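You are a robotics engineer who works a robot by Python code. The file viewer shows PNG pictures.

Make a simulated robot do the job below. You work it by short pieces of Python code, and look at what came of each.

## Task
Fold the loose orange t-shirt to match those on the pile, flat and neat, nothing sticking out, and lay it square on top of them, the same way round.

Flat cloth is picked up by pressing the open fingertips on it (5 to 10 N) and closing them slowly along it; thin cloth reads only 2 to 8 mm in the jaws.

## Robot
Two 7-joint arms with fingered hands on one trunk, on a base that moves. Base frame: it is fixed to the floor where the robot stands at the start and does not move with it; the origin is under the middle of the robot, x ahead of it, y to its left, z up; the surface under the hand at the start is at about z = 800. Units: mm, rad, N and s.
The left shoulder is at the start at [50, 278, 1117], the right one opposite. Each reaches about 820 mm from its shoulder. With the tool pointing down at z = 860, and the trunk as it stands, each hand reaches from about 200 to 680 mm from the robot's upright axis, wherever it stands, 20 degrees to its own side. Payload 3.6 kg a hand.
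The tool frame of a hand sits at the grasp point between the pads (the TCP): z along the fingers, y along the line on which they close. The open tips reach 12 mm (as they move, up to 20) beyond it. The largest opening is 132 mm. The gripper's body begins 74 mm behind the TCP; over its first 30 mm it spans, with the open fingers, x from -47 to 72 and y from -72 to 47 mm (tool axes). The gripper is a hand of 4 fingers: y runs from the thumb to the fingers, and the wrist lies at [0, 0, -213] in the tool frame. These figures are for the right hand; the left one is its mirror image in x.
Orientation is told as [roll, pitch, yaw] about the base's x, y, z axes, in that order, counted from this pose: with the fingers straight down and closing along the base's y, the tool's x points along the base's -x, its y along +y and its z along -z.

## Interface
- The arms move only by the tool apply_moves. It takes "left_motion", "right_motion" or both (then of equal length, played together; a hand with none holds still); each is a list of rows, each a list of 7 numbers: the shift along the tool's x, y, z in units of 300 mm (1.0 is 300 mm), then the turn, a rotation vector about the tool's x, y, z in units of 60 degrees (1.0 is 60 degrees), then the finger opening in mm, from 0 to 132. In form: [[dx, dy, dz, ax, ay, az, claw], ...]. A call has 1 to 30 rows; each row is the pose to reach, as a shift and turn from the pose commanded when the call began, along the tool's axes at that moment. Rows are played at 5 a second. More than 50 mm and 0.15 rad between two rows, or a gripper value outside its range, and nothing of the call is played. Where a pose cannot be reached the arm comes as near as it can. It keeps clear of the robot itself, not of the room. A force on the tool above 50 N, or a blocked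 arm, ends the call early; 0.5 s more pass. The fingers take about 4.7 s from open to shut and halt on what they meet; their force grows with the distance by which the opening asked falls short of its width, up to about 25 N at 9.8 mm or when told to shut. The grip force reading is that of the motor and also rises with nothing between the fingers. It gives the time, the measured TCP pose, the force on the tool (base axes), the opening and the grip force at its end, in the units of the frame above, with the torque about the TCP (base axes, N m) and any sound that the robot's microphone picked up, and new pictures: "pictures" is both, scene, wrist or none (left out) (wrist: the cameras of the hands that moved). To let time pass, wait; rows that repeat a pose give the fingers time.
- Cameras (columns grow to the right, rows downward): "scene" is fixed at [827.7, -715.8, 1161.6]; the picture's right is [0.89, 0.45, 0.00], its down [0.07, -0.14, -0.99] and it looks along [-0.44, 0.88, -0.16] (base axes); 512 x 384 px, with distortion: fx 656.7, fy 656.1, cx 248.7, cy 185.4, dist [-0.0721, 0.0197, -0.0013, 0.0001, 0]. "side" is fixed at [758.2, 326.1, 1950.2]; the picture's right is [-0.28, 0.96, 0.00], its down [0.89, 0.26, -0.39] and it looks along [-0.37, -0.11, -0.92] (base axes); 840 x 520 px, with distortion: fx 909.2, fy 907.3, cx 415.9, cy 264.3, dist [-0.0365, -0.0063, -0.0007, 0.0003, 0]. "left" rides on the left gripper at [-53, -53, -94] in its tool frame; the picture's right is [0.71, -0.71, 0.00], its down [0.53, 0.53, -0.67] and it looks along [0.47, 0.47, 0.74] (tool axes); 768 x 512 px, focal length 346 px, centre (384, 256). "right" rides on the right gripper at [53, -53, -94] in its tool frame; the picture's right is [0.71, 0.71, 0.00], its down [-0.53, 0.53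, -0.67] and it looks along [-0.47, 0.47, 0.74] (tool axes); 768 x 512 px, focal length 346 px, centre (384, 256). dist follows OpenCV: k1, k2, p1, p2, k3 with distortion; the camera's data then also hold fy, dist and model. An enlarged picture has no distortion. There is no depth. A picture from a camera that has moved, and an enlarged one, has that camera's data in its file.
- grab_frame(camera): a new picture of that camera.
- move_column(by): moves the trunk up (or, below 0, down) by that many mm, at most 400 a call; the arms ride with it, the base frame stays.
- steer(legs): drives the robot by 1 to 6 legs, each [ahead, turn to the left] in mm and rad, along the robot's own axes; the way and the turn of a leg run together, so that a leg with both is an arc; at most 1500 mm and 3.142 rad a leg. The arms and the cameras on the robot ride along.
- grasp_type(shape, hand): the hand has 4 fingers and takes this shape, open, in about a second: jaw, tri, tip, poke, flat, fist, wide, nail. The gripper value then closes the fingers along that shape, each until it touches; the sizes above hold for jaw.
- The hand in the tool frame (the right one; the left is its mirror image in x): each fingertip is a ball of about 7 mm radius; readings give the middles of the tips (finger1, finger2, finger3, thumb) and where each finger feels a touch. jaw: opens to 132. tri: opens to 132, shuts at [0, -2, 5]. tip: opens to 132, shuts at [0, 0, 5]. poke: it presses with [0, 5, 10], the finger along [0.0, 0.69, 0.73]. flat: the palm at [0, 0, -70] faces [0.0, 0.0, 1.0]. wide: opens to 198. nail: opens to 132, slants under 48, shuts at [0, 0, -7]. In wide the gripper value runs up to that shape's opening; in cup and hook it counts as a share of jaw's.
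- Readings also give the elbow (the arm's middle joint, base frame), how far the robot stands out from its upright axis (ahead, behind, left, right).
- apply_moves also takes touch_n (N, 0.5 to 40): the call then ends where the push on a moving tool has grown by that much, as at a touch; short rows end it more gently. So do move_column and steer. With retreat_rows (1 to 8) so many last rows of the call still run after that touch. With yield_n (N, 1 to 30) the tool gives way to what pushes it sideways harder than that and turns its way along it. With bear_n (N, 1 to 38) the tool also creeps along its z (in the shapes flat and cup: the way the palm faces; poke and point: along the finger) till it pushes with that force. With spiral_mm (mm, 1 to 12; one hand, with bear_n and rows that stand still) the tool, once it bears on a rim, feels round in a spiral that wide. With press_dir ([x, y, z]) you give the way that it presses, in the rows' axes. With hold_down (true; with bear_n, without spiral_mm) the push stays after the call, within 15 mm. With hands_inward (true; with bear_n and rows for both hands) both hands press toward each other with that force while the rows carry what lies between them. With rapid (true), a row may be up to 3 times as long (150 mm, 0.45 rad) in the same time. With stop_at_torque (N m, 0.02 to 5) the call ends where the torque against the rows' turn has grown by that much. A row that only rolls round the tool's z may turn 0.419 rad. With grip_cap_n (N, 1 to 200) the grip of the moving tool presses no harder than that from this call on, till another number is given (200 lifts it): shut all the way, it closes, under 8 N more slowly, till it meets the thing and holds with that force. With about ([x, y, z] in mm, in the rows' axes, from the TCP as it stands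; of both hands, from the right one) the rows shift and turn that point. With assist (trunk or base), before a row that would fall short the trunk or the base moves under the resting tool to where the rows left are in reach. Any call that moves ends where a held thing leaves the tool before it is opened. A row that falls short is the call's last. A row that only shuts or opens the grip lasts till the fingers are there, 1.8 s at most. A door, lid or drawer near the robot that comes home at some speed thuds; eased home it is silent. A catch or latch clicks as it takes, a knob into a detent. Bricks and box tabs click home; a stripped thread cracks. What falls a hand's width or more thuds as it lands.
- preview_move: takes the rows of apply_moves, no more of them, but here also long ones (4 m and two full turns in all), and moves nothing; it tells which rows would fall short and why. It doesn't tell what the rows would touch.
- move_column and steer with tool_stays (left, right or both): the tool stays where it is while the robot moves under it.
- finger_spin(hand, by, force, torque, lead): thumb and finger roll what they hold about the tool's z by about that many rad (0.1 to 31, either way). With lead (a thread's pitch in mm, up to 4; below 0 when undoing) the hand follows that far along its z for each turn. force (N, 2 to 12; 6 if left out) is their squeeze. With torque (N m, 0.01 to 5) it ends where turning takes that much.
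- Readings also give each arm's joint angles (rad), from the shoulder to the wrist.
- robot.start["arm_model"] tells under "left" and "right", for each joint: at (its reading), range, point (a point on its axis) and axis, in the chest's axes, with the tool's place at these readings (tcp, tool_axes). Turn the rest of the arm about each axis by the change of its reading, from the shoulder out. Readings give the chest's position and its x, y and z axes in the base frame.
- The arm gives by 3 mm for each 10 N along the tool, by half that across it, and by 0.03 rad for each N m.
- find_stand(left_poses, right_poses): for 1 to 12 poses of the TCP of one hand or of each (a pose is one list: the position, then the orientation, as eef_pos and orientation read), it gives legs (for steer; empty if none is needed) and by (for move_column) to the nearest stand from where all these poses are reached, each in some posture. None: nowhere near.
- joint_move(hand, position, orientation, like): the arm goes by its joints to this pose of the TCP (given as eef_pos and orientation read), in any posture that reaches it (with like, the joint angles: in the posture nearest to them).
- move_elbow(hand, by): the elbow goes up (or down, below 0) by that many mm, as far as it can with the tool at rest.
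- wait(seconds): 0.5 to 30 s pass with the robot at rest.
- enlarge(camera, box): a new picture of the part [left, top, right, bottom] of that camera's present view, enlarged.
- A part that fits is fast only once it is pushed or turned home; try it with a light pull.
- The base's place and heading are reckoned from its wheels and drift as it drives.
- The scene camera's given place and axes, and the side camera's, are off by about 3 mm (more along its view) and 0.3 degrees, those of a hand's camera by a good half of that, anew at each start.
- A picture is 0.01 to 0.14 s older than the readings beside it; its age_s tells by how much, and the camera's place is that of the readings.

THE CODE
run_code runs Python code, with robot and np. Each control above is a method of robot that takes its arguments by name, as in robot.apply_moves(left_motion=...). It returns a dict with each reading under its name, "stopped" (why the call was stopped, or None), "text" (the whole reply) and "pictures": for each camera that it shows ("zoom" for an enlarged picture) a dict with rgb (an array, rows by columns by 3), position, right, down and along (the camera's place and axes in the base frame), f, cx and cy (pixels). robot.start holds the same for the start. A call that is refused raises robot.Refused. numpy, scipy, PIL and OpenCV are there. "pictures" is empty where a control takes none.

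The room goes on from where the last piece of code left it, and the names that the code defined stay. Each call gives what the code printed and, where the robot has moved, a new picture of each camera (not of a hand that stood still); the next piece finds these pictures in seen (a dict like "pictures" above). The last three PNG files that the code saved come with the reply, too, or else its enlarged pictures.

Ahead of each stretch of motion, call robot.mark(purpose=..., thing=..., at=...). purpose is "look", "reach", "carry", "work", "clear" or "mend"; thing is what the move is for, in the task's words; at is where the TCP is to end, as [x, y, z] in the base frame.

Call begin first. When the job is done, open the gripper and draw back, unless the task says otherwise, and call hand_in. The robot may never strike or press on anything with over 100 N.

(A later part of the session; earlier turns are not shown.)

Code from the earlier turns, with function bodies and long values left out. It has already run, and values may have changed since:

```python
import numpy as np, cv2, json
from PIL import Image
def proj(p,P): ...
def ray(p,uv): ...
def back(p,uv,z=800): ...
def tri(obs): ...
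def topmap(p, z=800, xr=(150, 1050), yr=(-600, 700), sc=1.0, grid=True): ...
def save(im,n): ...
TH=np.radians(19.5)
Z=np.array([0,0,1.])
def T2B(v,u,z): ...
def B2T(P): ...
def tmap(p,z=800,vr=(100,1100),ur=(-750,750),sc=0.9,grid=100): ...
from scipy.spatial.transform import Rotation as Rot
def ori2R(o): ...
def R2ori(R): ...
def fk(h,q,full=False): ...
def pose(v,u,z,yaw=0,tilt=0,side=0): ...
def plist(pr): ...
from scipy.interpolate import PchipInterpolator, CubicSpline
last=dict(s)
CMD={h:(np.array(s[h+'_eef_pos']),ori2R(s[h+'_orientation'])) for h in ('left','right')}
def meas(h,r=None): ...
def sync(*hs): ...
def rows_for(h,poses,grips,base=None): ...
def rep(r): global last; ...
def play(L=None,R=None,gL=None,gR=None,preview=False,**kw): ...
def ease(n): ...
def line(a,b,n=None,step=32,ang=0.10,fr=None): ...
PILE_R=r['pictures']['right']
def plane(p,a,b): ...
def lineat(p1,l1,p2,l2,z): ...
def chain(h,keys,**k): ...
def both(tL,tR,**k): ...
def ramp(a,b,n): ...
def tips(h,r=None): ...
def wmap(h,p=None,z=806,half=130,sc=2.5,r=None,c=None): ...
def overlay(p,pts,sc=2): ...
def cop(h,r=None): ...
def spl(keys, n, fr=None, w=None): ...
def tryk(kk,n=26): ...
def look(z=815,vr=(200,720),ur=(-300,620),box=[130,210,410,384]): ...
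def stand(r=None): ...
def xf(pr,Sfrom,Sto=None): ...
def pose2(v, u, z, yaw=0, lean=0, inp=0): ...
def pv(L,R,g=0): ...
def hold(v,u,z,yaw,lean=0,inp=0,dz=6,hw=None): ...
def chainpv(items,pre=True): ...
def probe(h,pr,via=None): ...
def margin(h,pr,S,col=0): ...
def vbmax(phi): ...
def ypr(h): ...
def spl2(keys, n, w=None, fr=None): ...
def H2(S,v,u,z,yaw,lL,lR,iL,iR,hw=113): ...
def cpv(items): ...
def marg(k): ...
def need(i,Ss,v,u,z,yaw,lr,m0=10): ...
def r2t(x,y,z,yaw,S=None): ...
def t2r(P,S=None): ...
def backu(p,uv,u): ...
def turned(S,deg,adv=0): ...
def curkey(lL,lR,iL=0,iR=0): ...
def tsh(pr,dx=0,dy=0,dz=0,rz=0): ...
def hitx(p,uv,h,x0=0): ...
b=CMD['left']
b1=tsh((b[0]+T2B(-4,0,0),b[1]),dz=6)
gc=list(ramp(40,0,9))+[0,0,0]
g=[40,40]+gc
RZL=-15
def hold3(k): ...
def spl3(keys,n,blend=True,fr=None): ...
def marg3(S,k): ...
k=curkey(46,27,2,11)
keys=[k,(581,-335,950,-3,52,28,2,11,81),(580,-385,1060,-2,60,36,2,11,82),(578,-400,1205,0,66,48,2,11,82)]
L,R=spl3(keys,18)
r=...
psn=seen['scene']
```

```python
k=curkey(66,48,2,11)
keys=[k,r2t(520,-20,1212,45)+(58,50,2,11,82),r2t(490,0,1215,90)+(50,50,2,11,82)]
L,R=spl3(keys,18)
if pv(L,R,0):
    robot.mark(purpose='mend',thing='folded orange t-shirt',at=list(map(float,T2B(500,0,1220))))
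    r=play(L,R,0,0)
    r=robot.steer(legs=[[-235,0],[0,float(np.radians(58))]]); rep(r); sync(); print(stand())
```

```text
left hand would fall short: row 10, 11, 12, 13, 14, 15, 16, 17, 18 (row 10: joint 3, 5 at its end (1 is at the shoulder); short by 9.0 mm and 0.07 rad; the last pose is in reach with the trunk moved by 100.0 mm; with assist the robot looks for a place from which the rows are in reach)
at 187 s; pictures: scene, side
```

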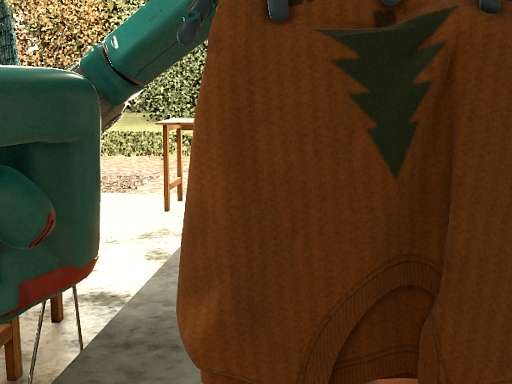

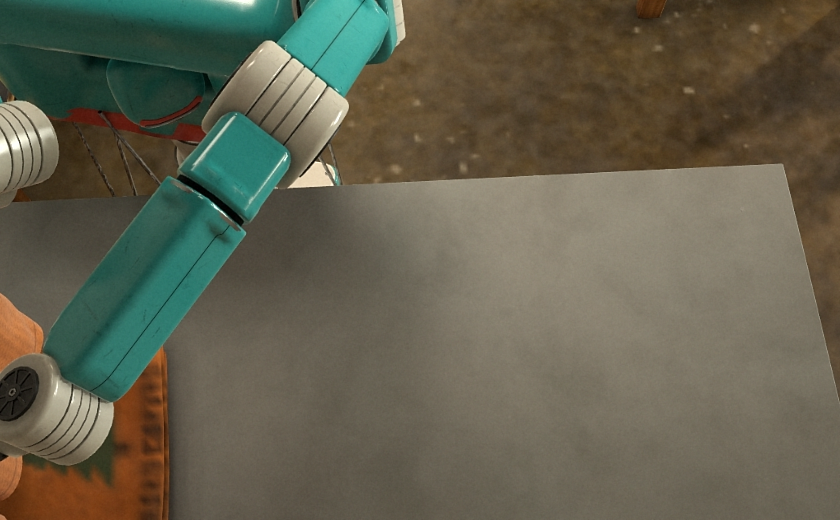

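```python
import inspect
ps=robot.grab_frame(camera='side')['pictures']['side']
pc=robot.grab_frame(camera='scene')['pictures']['scene']
save(ps['rgb'],'a.png'); Image.fromarray(pc['rgb']).resize((1024,768),Image.BICUBIC).save('b.png')
pl=robot.grab_frame(camera='left')['pictures']['left']; pr=robot.grab_frame(camera='right')['pictures']['right']
save(np.vstack([pl['rgb'],pr['rgb']]),'c.png')
print(last['text'])
```

```text
clock: 184.8
left_eef_pos: [756.2, -157.6, 1203.2]
left_orientation: [-1.138, 0.223, 0.486]
left_wrist_force: [3.2, -1.0, -3.0]
left_moment: [-0.27, -0.03, -0.38]
left_grip_width: 14.5
left_grip_force: 24.5
left_shape: tip
left_fingertips: [[-75.1, 0.8, 3.8], [-0.3, 5.4, -0.1], [76.4, 0.1, 4.5], [0.9, -9.6, 3.7]]
left_joint angles: [2.267, 0.531, -2.354, 0.942, -2.445, -0.859, 1.977]
left_elbow: [406.0, 104.0, 1310.9]
right_eef_pos: [599.2, -210.6, 1213.9]
right_orientation: [-0.85, -0.122, 0.48]
right_wrist_force: [-0.1, -0.1, -1.1]
right_moment: [-0.01, -0.05, 0.02]
right_grip_width: 15.4
right_grip_force: 25.2
right_shape: tip
right_fingertips: [[75.8, 0.3, 4.1], [0.5, 5.2, -0.1], [-76.2, 0.0, 4.5], [0.3, -10.7, 2.8]]
right_joint angles: [2.578, 0.272, -1.988, 1.122, -1.14, 1.869, 2.19]
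right_elbow: [371.0, -331.1, 1364.9]
left joints allow a turn about the tool's z of: [5.061, -1.047]
right joints allow a turn about the tool's z of: [0.873, -5.236]
trunk travel left (down, up): [-380.0, 295.0]
robot x, y, heading: [127.9, -193.4, 0.097]
stands out: [710.0, 260.0, 340.0, 340.0]
chest position: [138.6, -191.2, 1102.7]
chest axes: [[0.9942, 0.0967, -0.0478], [-0.0968, 0.9953, 0.0002], [0.0476, 0.0045, 0.9989]]
at 187 s; pictures: a.png, b.png, c.png
```

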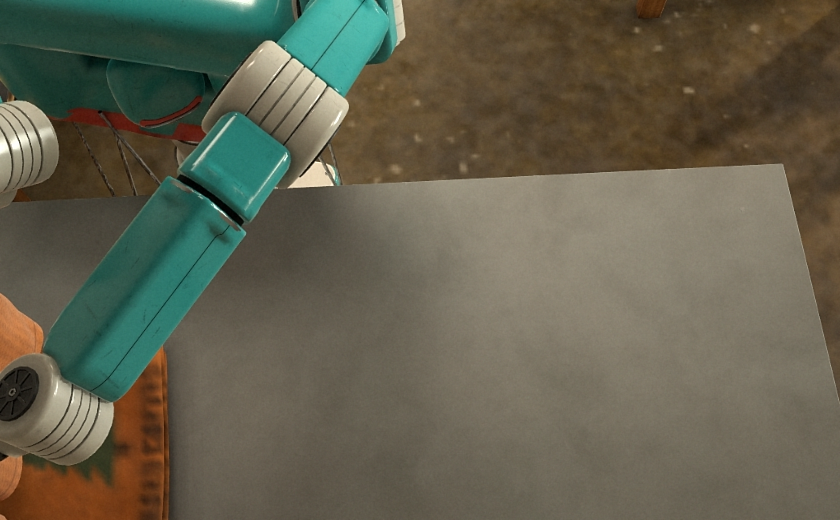

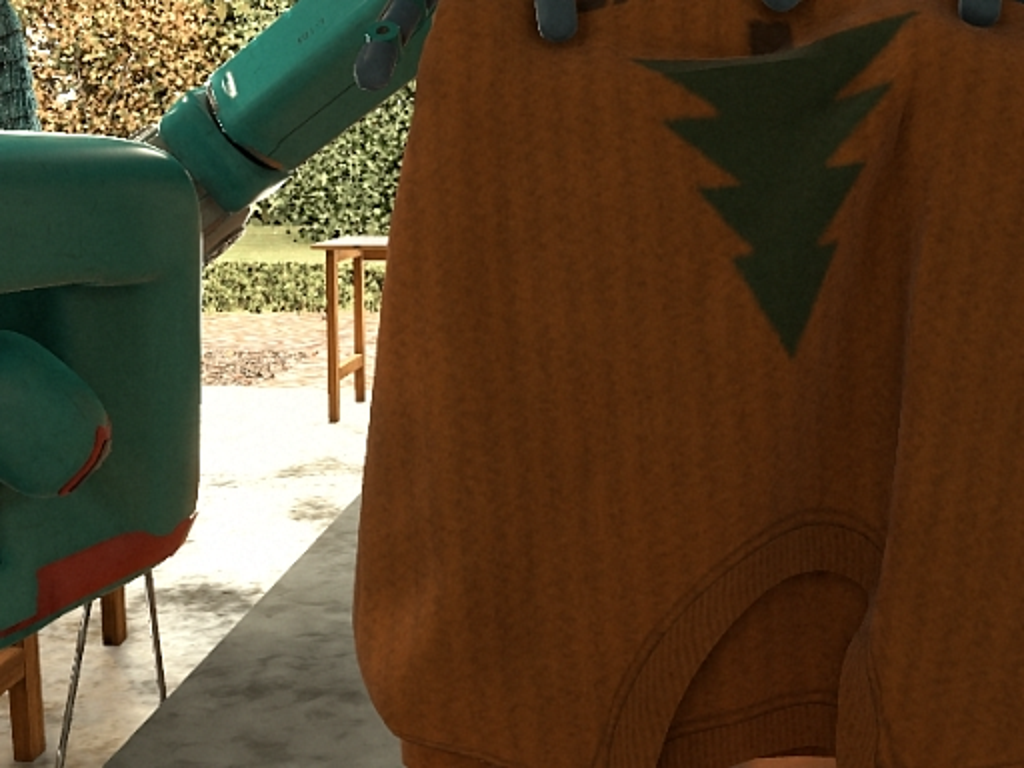

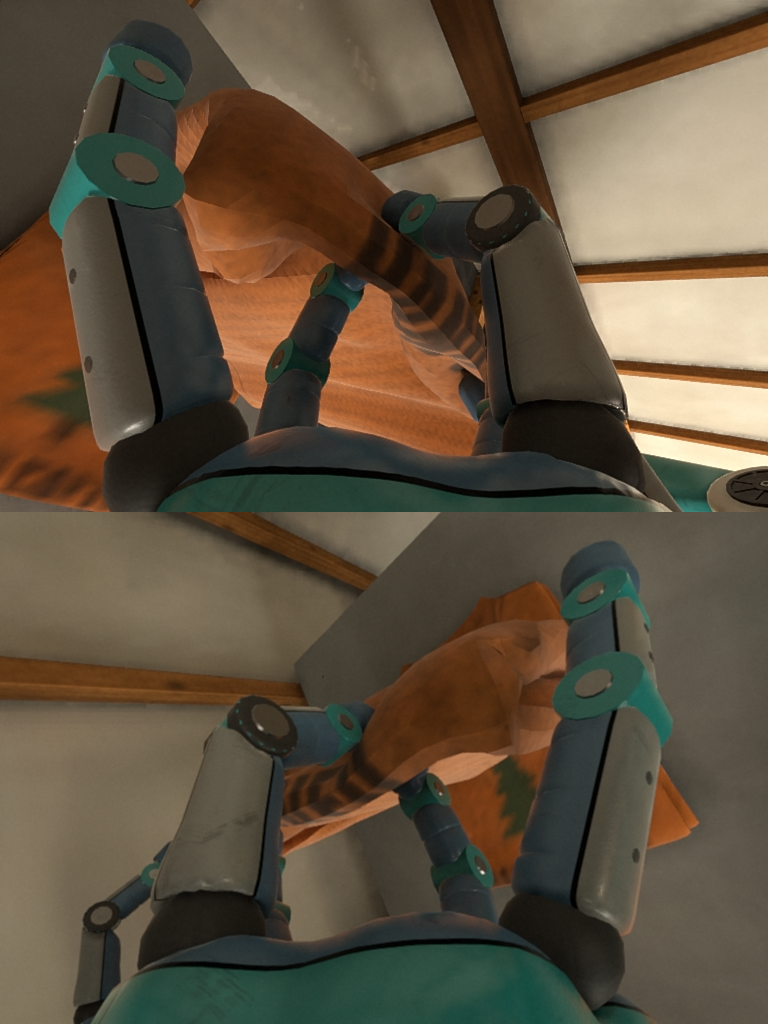

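```python
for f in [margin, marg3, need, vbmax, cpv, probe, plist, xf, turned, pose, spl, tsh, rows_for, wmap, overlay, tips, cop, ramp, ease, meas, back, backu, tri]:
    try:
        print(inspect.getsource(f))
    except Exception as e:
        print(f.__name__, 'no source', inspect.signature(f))
import json
print(json.dumps(robot.start['arm_model'])[:4000])
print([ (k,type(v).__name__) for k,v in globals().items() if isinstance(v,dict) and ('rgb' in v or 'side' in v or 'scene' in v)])
import os; print(os.listdir('.'))
```

```text
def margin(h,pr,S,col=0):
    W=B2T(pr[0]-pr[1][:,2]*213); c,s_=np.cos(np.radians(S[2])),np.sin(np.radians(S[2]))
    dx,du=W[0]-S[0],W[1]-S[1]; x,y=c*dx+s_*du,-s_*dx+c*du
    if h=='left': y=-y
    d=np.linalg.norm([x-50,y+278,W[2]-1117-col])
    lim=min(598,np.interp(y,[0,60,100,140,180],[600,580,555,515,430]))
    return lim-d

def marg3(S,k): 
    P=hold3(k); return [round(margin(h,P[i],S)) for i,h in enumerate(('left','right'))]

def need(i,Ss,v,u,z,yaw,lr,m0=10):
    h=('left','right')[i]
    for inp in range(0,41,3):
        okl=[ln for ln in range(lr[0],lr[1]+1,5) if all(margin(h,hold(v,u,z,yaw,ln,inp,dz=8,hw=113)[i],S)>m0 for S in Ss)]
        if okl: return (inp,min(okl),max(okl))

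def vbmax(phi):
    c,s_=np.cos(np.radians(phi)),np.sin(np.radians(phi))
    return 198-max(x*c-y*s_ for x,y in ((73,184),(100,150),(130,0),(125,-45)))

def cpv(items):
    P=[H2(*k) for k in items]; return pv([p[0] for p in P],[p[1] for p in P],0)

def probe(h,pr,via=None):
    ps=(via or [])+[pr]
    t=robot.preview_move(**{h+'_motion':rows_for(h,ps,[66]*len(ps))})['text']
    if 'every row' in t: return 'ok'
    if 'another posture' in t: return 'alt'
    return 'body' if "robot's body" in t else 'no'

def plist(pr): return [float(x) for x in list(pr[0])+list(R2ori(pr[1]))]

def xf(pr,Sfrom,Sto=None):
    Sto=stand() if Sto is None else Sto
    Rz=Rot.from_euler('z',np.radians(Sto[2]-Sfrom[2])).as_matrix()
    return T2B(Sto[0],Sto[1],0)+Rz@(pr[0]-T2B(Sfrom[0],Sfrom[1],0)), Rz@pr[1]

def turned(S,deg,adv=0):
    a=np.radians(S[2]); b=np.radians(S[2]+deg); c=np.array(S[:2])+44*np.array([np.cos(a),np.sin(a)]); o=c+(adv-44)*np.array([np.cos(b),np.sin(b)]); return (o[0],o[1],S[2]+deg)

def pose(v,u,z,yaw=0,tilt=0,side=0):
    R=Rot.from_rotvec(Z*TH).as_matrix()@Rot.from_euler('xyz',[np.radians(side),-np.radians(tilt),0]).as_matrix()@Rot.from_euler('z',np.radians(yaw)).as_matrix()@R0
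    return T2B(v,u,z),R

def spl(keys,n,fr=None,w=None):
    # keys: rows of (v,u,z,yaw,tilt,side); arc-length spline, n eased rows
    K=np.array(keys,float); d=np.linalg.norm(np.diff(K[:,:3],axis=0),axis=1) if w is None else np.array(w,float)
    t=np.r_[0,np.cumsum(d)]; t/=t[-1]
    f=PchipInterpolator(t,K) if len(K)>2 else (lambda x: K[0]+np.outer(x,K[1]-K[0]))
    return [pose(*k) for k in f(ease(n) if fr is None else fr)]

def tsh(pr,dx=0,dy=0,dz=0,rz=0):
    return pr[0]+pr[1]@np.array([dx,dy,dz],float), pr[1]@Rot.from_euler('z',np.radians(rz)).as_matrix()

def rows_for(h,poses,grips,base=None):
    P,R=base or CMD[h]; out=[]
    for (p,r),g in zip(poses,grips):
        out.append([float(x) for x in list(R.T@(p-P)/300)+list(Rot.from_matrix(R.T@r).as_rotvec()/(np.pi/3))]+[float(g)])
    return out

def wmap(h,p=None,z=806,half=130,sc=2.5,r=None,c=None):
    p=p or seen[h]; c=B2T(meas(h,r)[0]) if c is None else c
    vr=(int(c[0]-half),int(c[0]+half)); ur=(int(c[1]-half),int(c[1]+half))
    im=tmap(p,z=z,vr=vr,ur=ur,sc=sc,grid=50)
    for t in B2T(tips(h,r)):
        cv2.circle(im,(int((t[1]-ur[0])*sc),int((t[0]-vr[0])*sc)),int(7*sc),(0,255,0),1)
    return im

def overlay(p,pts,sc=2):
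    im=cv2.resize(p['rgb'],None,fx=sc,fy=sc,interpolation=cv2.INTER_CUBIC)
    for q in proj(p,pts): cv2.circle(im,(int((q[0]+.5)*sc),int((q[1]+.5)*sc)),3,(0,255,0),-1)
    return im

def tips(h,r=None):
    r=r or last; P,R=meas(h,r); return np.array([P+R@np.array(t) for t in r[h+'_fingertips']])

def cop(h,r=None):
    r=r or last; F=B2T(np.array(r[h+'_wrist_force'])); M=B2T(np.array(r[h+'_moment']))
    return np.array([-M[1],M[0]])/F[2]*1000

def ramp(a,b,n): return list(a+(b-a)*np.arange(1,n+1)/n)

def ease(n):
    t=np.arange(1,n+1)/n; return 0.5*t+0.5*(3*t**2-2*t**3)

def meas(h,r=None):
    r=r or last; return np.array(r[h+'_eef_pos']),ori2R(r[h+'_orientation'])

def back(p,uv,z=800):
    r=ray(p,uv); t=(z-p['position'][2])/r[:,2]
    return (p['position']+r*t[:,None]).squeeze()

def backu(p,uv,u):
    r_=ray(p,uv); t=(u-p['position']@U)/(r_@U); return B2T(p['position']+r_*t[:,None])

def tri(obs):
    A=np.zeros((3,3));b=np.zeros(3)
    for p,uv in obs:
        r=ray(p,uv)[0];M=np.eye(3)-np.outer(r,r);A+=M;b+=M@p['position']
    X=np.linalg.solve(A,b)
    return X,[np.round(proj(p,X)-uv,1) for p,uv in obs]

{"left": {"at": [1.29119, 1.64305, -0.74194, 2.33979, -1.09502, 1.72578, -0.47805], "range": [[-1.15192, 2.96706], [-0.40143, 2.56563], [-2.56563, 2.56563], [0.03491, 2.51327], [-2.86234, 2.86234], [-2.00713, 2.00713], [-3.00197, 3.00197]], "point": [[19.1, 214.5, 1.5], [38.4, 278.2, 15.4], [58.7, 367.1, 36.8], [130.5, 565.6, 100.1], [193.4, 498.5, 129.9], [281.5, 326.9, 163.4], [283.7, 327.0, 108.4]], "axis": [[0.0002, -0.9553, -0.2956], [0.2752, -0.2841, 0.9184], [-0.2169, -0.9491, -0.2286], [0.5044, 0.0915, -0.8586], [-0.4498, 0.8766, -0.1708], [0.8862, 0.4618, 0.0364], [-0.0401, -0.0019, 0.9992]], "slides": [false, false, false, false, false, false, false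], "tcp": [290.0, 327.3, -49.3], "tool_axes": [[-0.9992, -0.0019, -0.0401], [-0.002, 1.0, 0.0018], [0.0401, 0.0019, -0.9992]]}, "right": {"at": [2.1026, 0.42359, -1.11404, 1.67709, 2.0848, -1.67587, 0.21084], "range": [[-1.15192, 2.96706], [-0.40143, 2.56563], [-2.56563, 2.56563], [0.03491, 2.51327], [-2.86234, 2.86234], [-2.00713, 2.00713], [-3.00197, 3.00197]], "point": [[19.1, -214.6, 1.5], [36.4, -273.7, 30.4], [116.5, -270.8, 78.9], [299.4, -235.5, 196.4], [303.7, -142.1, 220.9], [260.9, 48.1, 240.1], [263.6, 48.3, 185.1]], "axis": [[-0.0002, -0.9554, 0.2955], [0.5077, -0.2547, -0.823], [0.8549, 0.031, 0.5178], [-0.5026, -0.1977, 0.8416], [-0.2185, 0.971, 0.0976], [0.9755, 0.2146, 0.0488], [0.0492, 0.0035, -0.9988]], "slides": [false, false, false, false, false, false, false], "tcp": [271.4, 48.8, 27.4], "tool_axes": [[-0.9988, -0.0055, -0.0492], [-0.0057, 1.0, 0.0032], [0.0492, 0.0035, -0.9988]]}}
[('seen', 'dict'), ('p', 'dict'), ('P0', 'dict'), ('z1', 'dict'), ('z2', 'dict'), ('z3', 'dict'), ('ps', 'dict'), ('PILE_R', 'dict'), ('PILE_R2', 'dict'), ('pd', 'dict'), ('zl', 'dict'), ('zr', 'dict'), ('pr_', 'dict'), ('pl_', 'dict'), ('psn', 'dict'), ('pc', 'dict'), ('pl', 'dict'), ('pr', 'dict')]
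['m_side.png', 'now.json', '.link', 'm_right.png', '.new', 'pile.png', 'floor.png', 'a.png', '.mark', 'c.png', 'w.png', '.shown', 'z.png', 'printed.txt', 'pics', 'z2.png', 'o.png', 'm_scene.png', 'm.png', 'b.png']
at 187 s; pictures: none, as the robot has not moved
```

```python
p0=robot.start['pictures']['side']
save(tmap(p0,z=805,vr=(180,760),ur=(-480,640),sc=1.1,grid=50),'a.png')
save(tmap(PILE_R,z=848,vr=(380,800),ur=(-660,-180),sc=2,grid=50),'b.png')
print(robot.start['pictures'].keys())
save(cv2.resize(robot.start['pictures']['scene']['rgb'],None,fx=2,fy=2,interpolation=cv2.INTER_CUBIC),'c.png')
```

```text
dict_keys(['scene', 'right', 'left', 'side'])
at 187 s; pictures: a.png, b.png, c.png
```

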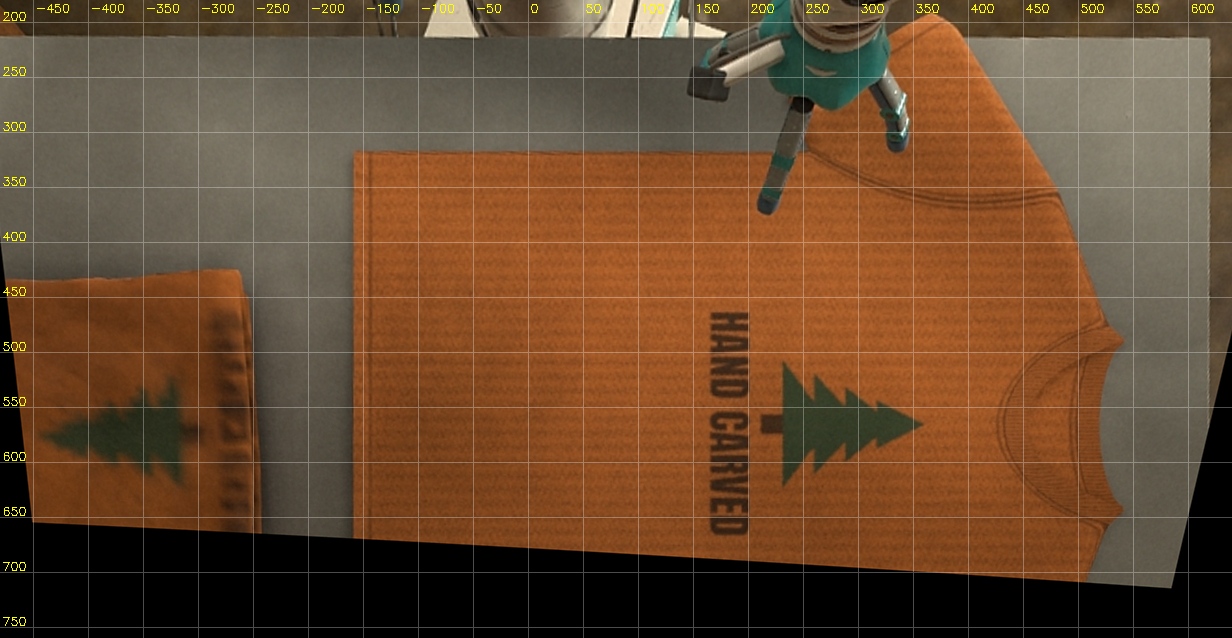

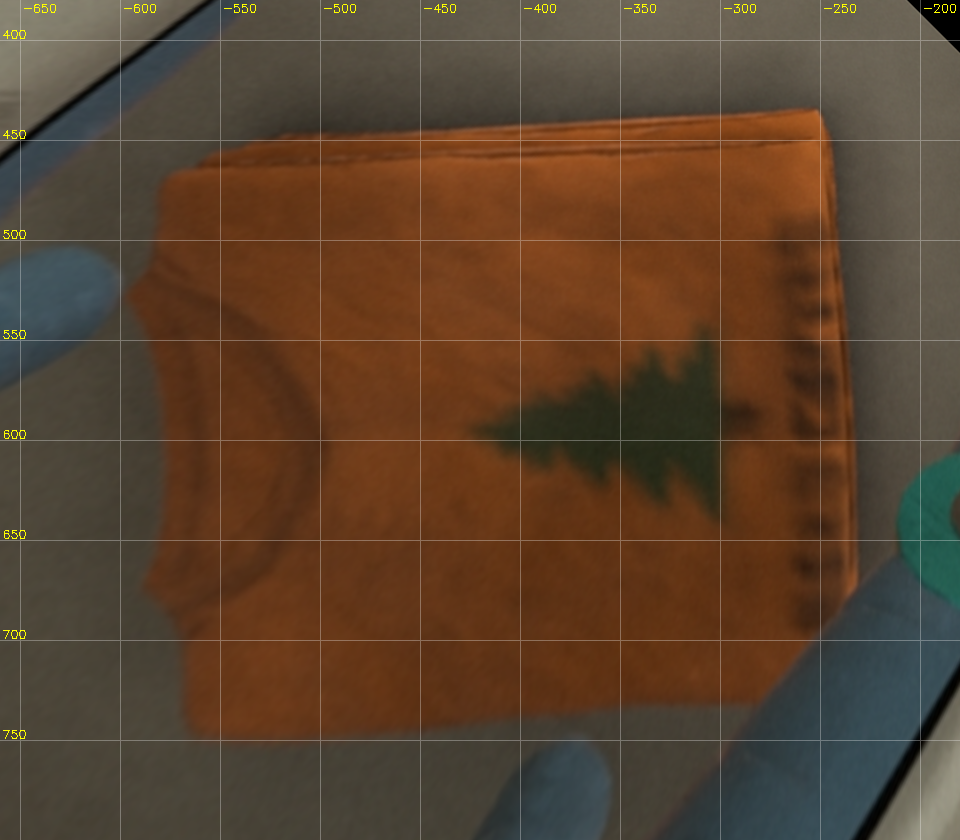

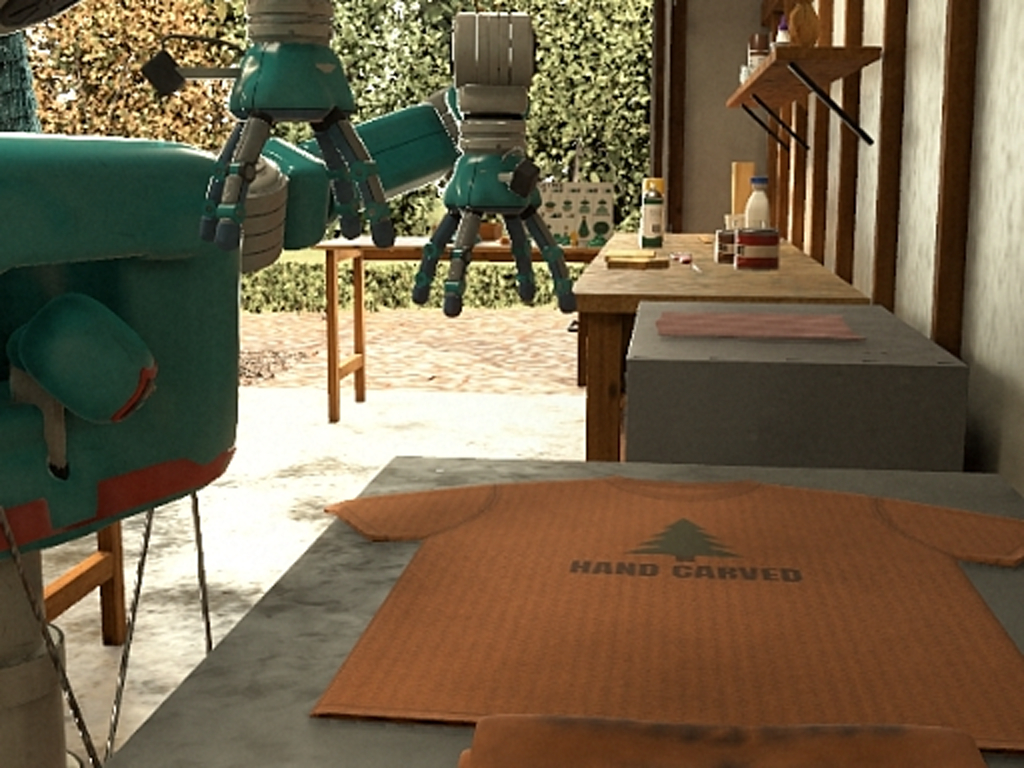

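```python
S=stand(); print(S)
k0=curkey(66,48,2,11); print(np.round(k0,1), t2r([k0[:2]]))
def rk(x,y,z,yaw,lL,lR,iL,iR,hw=83,S=None): return tuple(r2t(x,y,z,yaw,S))+(lL,lR,iL,iR,hw)
for name,keys in {
 'A':[k0,rk(610,-140,1160,38,68,48,8,12),rk(540,-55,1020,38,55,30,5,8),rk(445,65,880,38,35,12,0,5)],
 'B':[k0,rk(600,-150,1160,28,72,48,8,14),rk(550,-55,1020,28,60,30,5,8),rk(480,75,880,28,40,14,0,5)],
 }.items():
    L,R=spl3(keys,26); print(name); pv(L,R)
```

```text
[  56.00560013 -225.00076167  -13.94230939]
[ 578. -400. 1205.    0.   66.   48.    2.   11.   82.] [[549. -44.]]
A
every row is in reach
B
every row is in reach
at 187 s; pictures: scene, side
```

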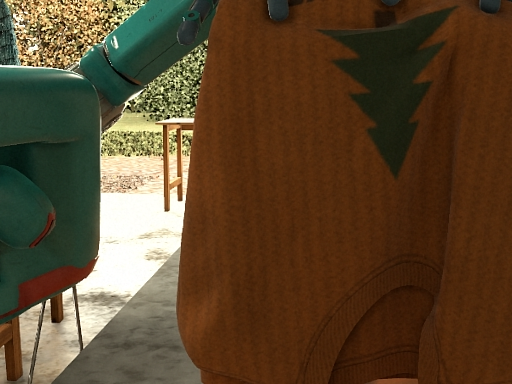

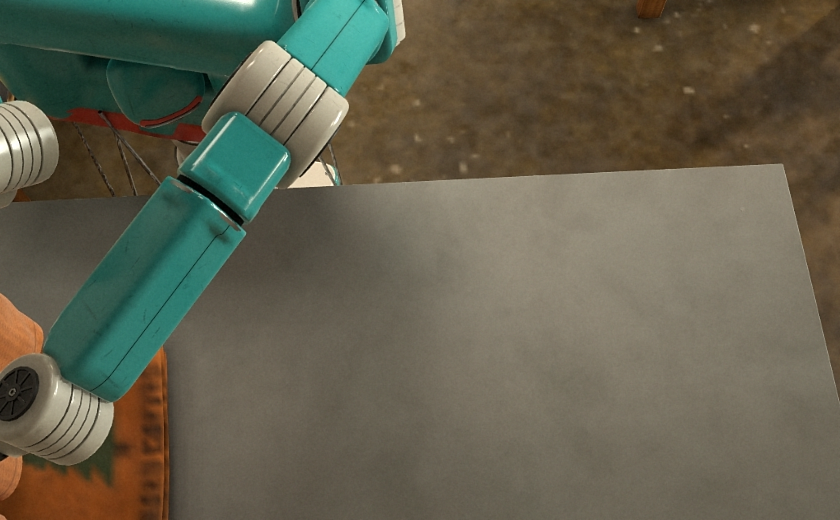

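```python
robot.mark(purpose='mend',thing='orange t-shirt whose side folds opened',at=[float(x) for x in T2B(417,113,1205)])
r=robot.steer(legs=[[-270,0],[0,float(np.radians(44))],[140,0]]); rep(r); sync(); print(stand())
z1=robot.enlarge(camera='scene',box=[0,100,380,384])['pictures']['zoom']; Image.fromarray(z1['rgb']).resize((1024,768),Image.BICUBIC).save('z.png')
```

```text
t 192.5 stopped None
  left vuz [ 501.1  151.5 1203.4] ori_t [-65.2  12.8  49.8] F [ 3.   0.6 -2.5] w 14.5 gf 25.3 q [ 2.27  0.53 -2.35  0.94 -2.44 -0.86  1.97] elb [  78.  262. 1312.]
  right vuz [ 376.1   43.8 1213.3] ori_t [-48.8  -7.1  49.6] F [ 0.2  0.8 -1.1] w 15.4 gf 24.8 q [ 2.58  0.27 -1.99  1.12 -1.14  1.87  2.19] elb [ 210. -154. 1364.]
   robot x, y, heading: [-24.6, -133.8, 0.824]
[ -67.85233845 -117.91378277   27.71172232]
at 193 s; pictures: scene, right, left, side, z.png
```

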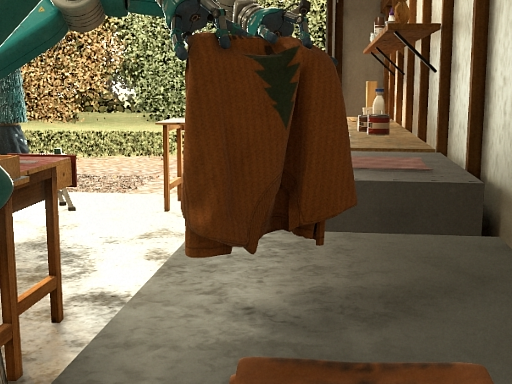

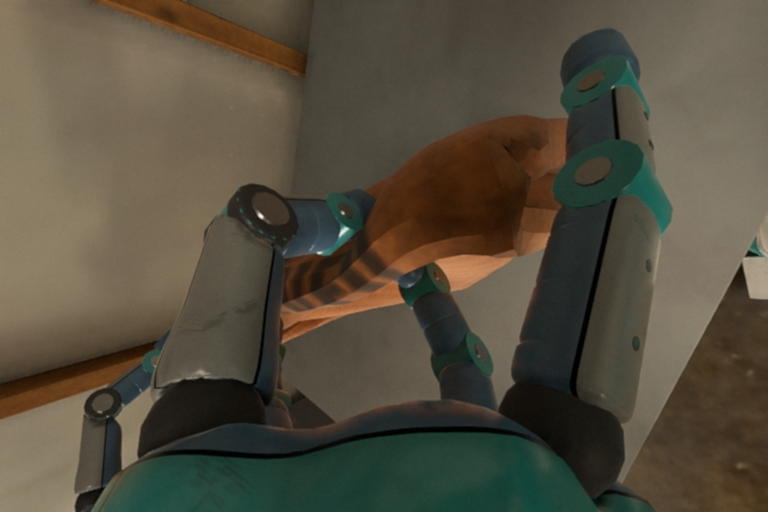

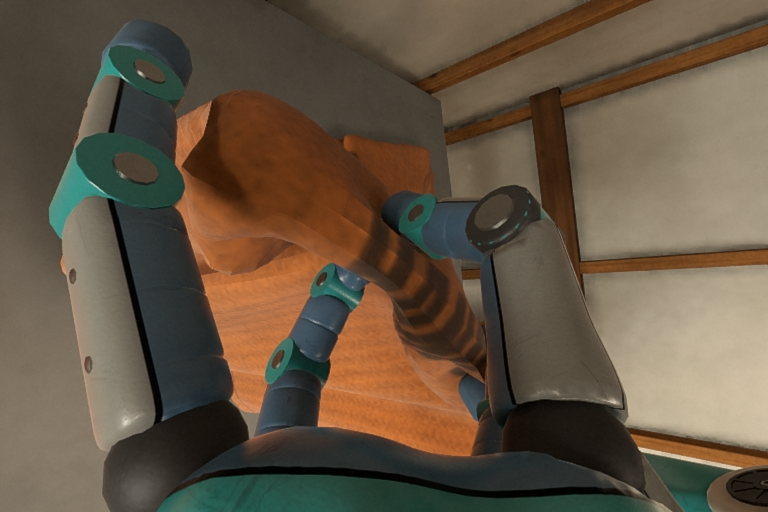

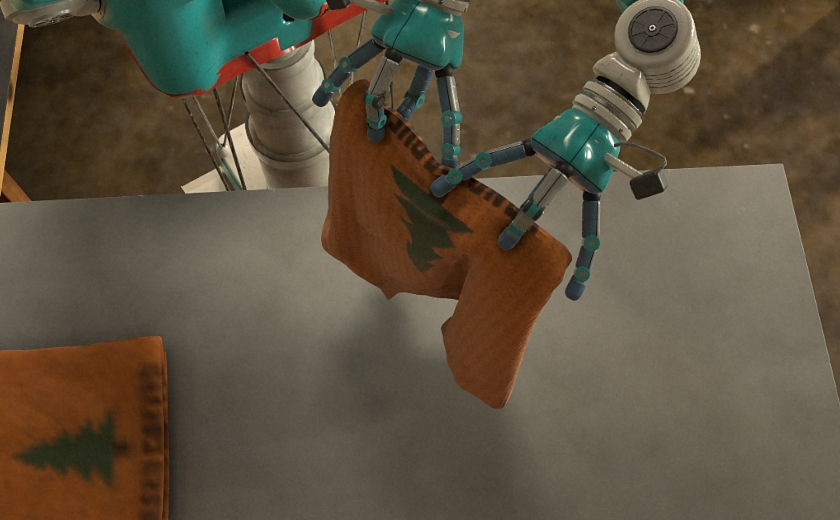

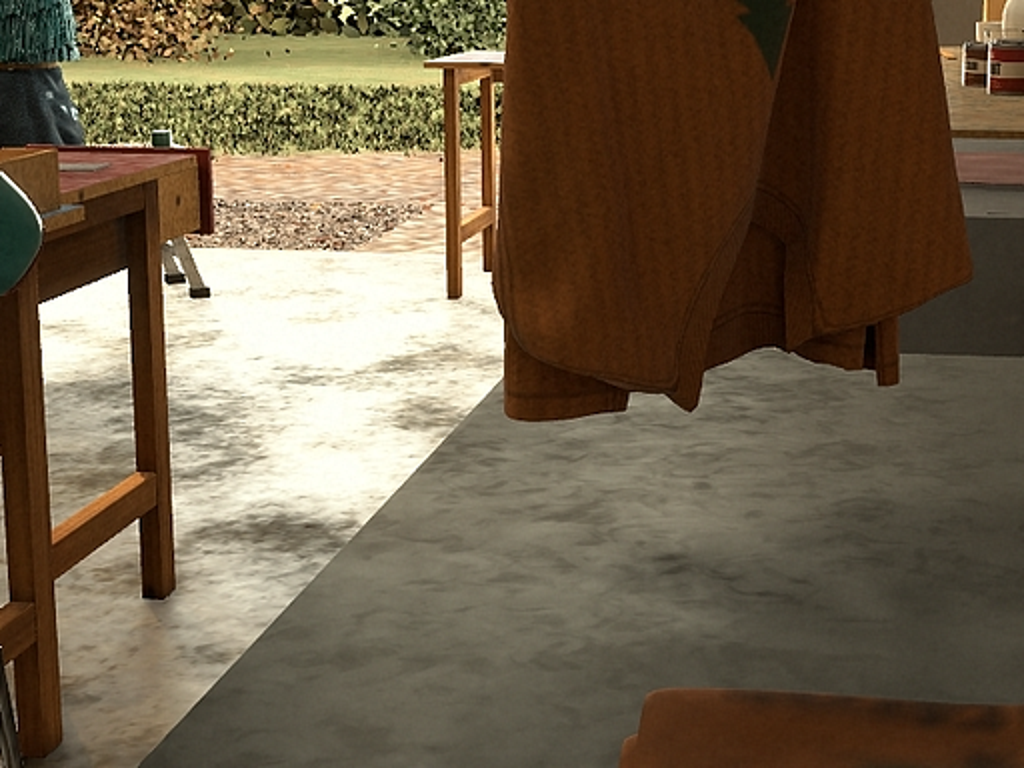

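```python
k0=curkey(66,48,2,11)
keys=[k0,rk(600,-150,1165,28,72,48,8,14),rk(584,-120,1105,28,68,42,7,12),rk(550,-55,1025,28,60,30,5,8),rk(484,68,868,28,38,14,0,4)]
L,R=spl3(keys,30)
if pv(L,R):
    robot.mark(purpose='mend',thing='orange t-shirt, laid on the table for refolding',at=[float(x) for x in L[-1][0]])
    r=play(L,R,0,0)
    look(z=825,vr=(150,720),ur=(-300,450),box=[100,190,400,384])
```

```text
every row is in reach
t 203.4 stopped None
  left vuz [376.  236.  868.1] ori_t [-37.    9.2  67.7] F [ 1.4  0.6 -1.6] w 13.9 gf 25.0 q [ 2.05  0.64 -2.49  1.61 -2.42 -0.26  1.59] elb [  76.  323. 1255.]
  right vuz [281.5  99.2 876.2] ori_t [-14.   -3.8  56.6] F [ 0.5  0.7 -0.3] w 14.5 gf 25.5 q [ 2.09  0.19 -1.9   1.53 -1.24  1.13  2.66] elb [ 300. -119. 1239.]
   left joints allow a turn about the tool's z of: [4.887, -1.571] | right joints allow a turn about the tool's z of: [0.175, -5.585] | robot x, y, heading: [-24.7, -133.8, 0.824]
at 204 s; pictures: scene, right, left, side, m.png, z.png
```

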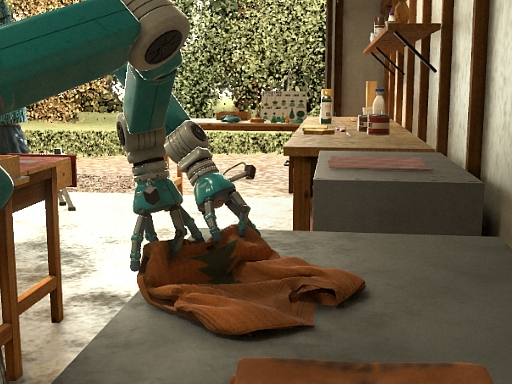

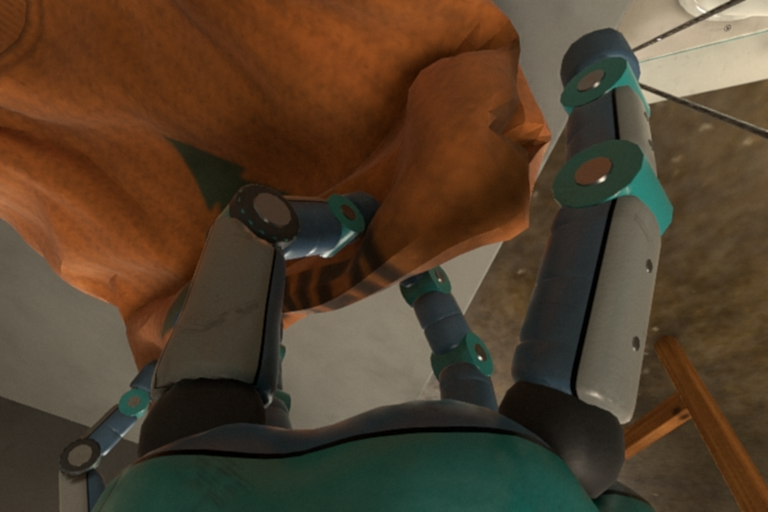

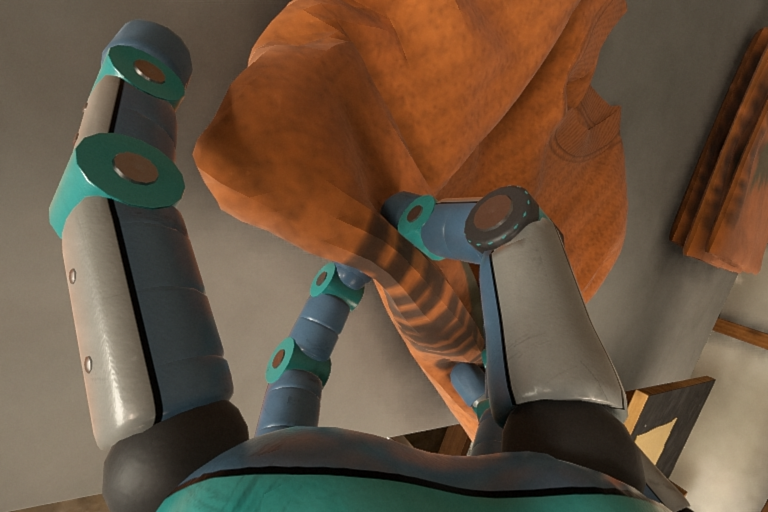

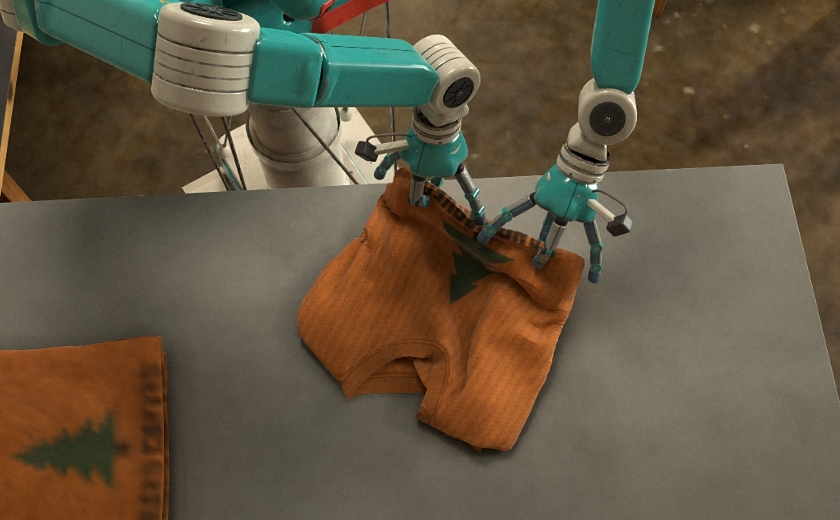

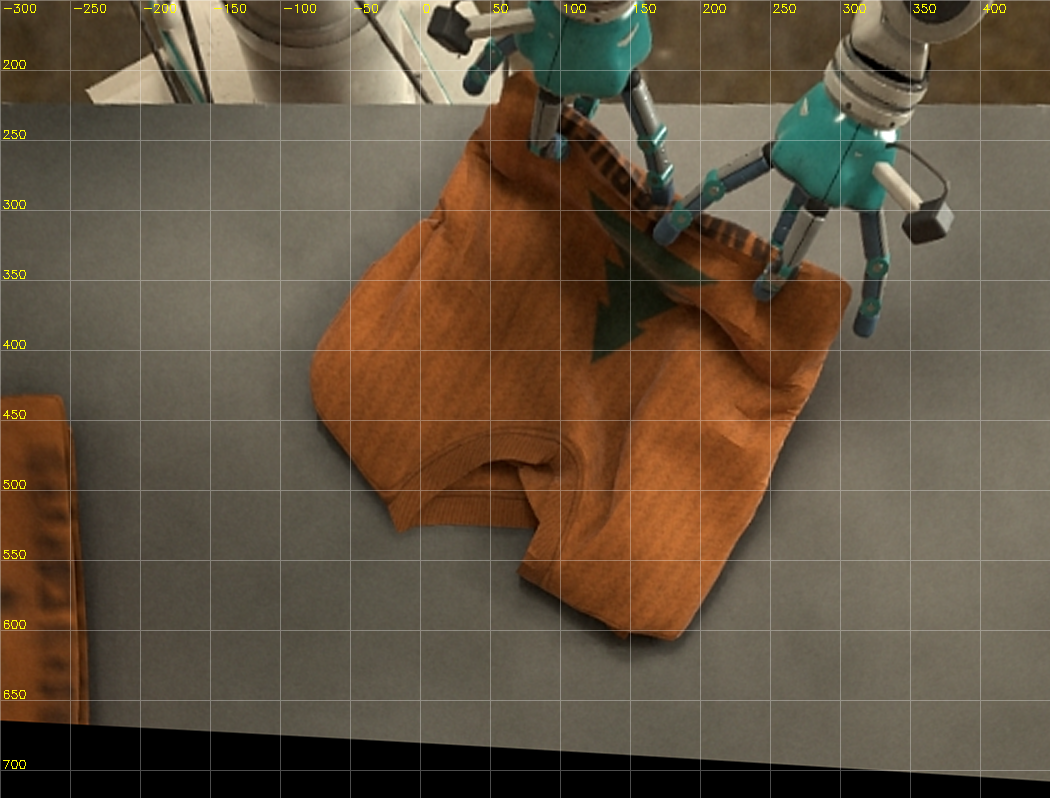

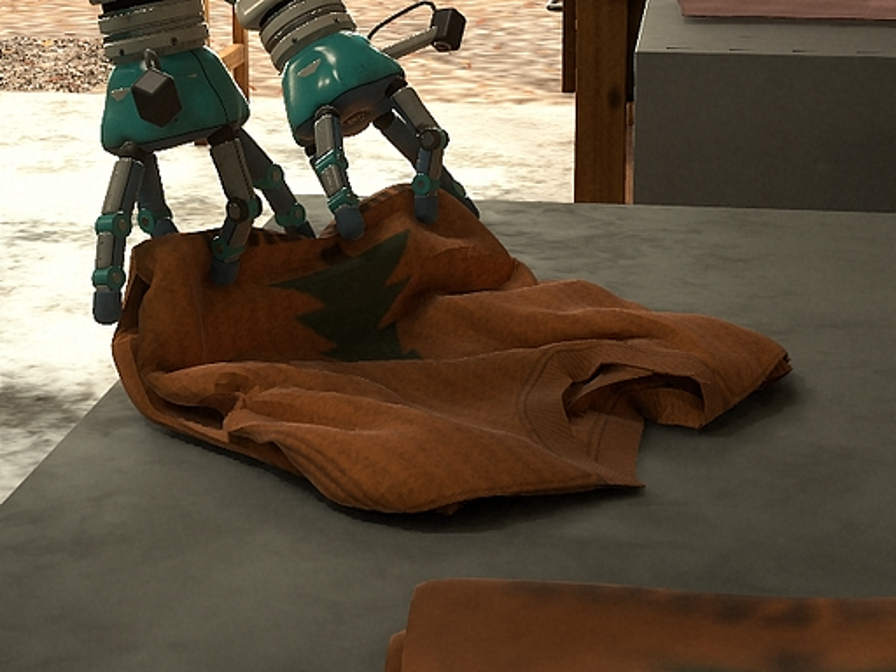

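```python
S=stand()
def rpose(x,y,z,yaw,tilt=0,side=0,S=None):
    S=stand() if S is None else S
    return xf(pose(x,y,z,yaw,tilt,side),(0,0,0),S)
def chain(a,keys,n,w=None):
    # smooth path through poses (pos,R)
    P=[a]+list(keys); X=np.array([p[0] for p in P]); rv=[np.zeros(3)]
    d=np.array([np.linalg.norm(P[i+1][0]-P[i][0])+200*np.linalg.norm(Rot.from_matrix(P[i+1][1]@P[i][1].T).as_rotvec()) for i in range(len(P)-1)]) if w is None else np.array(w,float)
    t=np.r_[0,np.cumsum(d)]; t/=t[-1]
    from scipy.spatial.transform import RotationSpline
    f=PchipInterpolator(t,X); g=RotationSpline(t,Rot.from_matrix([p[1] for p in P]))
    e=ease(n); return [(f(x),g(x).as_matrix()) for x in e]
L0,R0_=CMD['left'],CMD['right']
Lup=(L0[0]-L0[1][:,2]*55+Z*15,L0[1]); Rup=(R0_[0]-R0_[1][:,2]*60+Z*5,R0_[1])
tL=rpose(420,90,985,-30,5); tR=rpose(400,-230,1000,100,5)
L=[L0]*5+chain(L0,[Lup,tL],17); R=[R0_]*5+chain(R0_,[Rup,tR],17)
g=[20,30,38,44,46]+[46]*4+ramp(46,60,13)
ok=pv(L,R,46)
if ok:
    robot.mark(purpose='clear',thing='orange t-shirt',at=[float(x) for x in tL[0]])
    r=play(L,R,g,g)
    robot.mark(purpose='reach',thing='shoulder of the orange t-shirt',at=[float(x) for x in T2B(467,22,985)])
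    r=robot.steer(legs=[[122,float(np.radians(-28.5))]]); rep(r); sync(); print(stand())
    look(z=820,vr=(150,720),ur=(-300,450),box=[110,215,390,384])
```

```text
left hand would fall short: row 12, 13, 14, 15, 16, 17, 18, 19, 20, 21, 22 (row 12: joint 3, 5 at its end (1 is at the shoulder); short by 11.0 mm and 0.105 rad; the last pose is in reach with the trunk moved by -150.0 mm; with assist the robot looks for a place from which the rows are in reach)
at 204 s; pictures: scene, side
```

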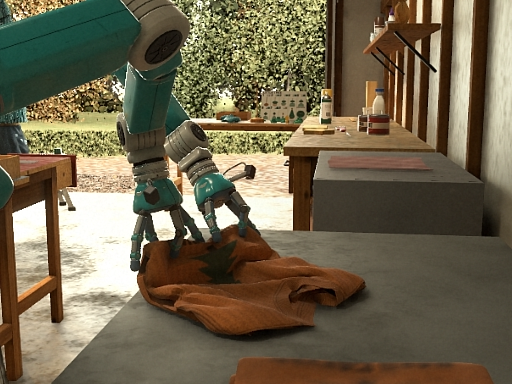

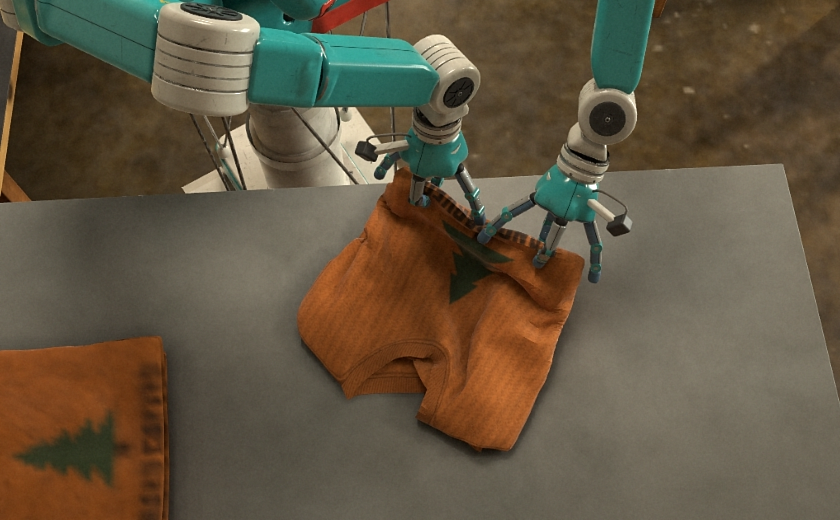

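```python
AM=robot.start['arm_model']
from scipy.optimize import least_squares
def fk(h,q,full=False):
    m=AM[h]; Rm=np.eye(3); t=np.zeros(3); pts=[]
    for i in range(7):
        p=np.array(m['point'][i]); a=np.array(m['axis'][i]); pts.append(Rm@p+t)
        Ri=Rot.from_rotvec(a*(q[i]-m['at'][i])).as_matrix()
        t=Rm@(p-Ri@p)+t; Rm=Rm@Ri
    P=Rm@np.array(m['tcp'])+t; Rt=Rm@np.array(m['tool_axes']).T
    return (P,Rt,np.array(pts)) if full else (P,Rt)
def chest(r=None):
    r=r or last; return np.array(r['chest position']),np.array(r['chest axes']).T
for h in ('left','right'):
    P,Rt=fk(h,last[h+'_joint angles']); c,A=chest()
    print(h,(c+A@P-meas(h)[0]).round(1),np.degrees(np.linalg.norm(Rot.from_matrix((A@Rt)@meas(h)[1].T).as_rotvec())).round(2))
c,A=chest(); x,y,hd=last['robot x, y, heading']
Rz=Rot.from_euler('z',hd).as_matrix(); CH0=(Rz.T@(c-np.array([x,y,0])),Rz.T@A); print(CH0)
def chestS(S,col=0):
    Rz=Rot.from_euler('z',TH+np.radians(S[2])).as_matrix(); return T2B(S[0],S[1],col)+Rz@CH0[0],Rz@CH0[1]
def ik(h,pr,q0,S=None,col=0,wq=0.02):
    c,A=chestS(stand() if S is None else S,col); Pt=A.T@(pr[0]-c); Rt=A.T@pr[1]
    rg=np.array(AM[h]['range']); lo,hi=rg[:,0]+0.03,rg[:,1]-0.03; q0=np.clip(q0,lo+1e-3,hi-1e-3); mid=(lo+hi)/2
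    def f(q):
        P,R_=fk(h,q); return np.r_[(P-Pt)/100,Rot.from_matrix(R_@Rt.T).as_rotvec()*2,wq*(q-q0),0.02*((q-mid)/((hi-lo)/2))**5]
    s=least_squares(f,q0,bounds=(lo,hi),max_nfev=60); e=f(s.x)
    return s.x,np.linalg.norm(e[:3])*100,np.linalg.norm(e[3:6])/2
def allik(h,pr,S=None,n=14,col=0):
    rg=np.array(AM[h]['range']); rs=np.random.RandomState(0); out=[]
    for i in range(n):
        q,e,a=ik(h,pr,rs.uniform(rg[:,0],rg[:,1]),S,col,wq=0.003)
        if e<3 and a<0.02:
            c,A=chestS(stand() if S is None else S,col); el=t2r([B2T(c+A@fk(h,q,True)[2][3])[:2]],S)[0]
            out.append((q.round(2),el,round((c+A@fk(h,q,True)[2][3])[2])))
    for o in sorted(out,key=lambda o:(o[0][5]>0,o[0][2])): print('  ',*o)
allik('left',rpose(420,90,985,-30,5)); print(); allik('left',rpose(400,30,810,-30,0))
```

```text
left [-0.8 -0.6  1.5] 0.12
right [-0.3 -0.5  1.2] 0.13
(array([1.10663104e+01, 7.04822090e-01, 1.10210000e+03]), array([[ 9.98832828e-01,  1.61318564e-03,  4.81917790e-02],
       [-1.63745261e-03,  1.00003674e+00,  4.93958993e-05],
       [-4.82000000e-02, -1.00000000e-04,  9.98800000e-01]]))
   [ 2.1   0.79 -1.76  1.87  1.97 -1.18  2.41] [310. 349.] 1288
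   [ 2.01  0.8  -1.65  1.87 -1.24  1.26 -0.7 ] [319. 358.] 1268
   [ 1.99  0.8  -1.62  1.87 -1.26  1.29 -0.69] [321. 360.] 1262
   [ 1.95  0.81 -1.58  1.87 -1.28  1.32 -0.68] [324. 363.] 1254
   [ 1.92  0.8  -1.54  1.87 -1.3   1.35 -0.67] [327. 365.] 1246
   [ 1.91  0.8  -1.53  1.87 -1.31  1.36 -0.67] [327. 366.] 1244
   [ 1.88  0.8  -1.48  1.87 -1.33  1.39 -0.66] [330. 368.] 1235

   [ 1.4   0.46 -1.38  1.71  1.39 -1.45  2.57] [358. 314.] 1063
   [ 1.35  0.45 -1.32  1.71  1.35 -1.51  2.56] [355. 315.] 1048
   [ 1.67  0.47 -1.7   1.71 -1.53  1.15 -0.55] [364. 292.] 1140
   [ 1.64  0.47 -1.67  1.71 -1.55  1.17 -0.55] [364. 295.] 1134
   [ 1.56  0.48 -1.58  1.71 -1.62  1.26 -0.55] [364. 303.] 1111
   [ 1.53  0.48 -1.53  1.71 -1.65  1.3  -0.55] [363. 306.] 1101
   [ 1.49  0.48 -1.49  1.71 -1.68  1.35 -0.56] [362. 309.] 1089
at 204 s; pictures: none, as the robot has not moved
```

```python
def fkb(h,q,S=None):
    c,A=chestS(stand() if S is None else S); P,Rt=fk(h,q); U_,_,V_=np.linalg.svd(A@Rt); return c+A@P,U_@V_
q0=np.array(last['left_joint angles']); qu,e,a=ik('left',Lup,q0); print(qu.round(2),e,a)
qt,e,a=ik('left',tL,np.array([2.0,0.8,-1.65,1.87,-1.24,1.26,-0.7])); print(qt.round(2),e,a)
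mids=[fkb('left',qu+(qt-qu)*f) for f in (0.25,0.5,0.75)]
for m in mids: print(B2T(m[0]).round(0),np.degrees(R2ori(Rot.from_rotvec(-Z*TH).as_matrix()@m[1])).round(0))
mids=[(m[0]*0.3+0.7*(Lup[0]+(tL[0]-Lup[0])*f+Z*15),m[1]) for m,f in zip(mids,(0.25,0.5,0.75))]
n=22
L=[L0]*5+chain(L0,[Lup]+mids+[tL],n); R=[R0_]*5+chain(R0_,[Rup,tR],n)
g=[20,30,38,44,46]+[46]*4+ramp(46,60,n-4)
ok=pv(L,R,46)
```

```text
[ 2.19  0.78 -2.54  1.73 -2.64 -0.3   1.8 ] 0.039673652815276676 0.0005060551739762303
[ 2.    0.8  -1.64  1.87 -1.24  1.27 -0.7 ] 0.0003166425438284204 4.7856261561455075e-06
[401. 234. 957.] [-45. -11.  63.]
[401. 222. 968.] [-33. -26.  55.]
[350. 196. 968.] [ -9. -25.  29.]
every row is in reach
at 204 s; pictures: scene, side
```

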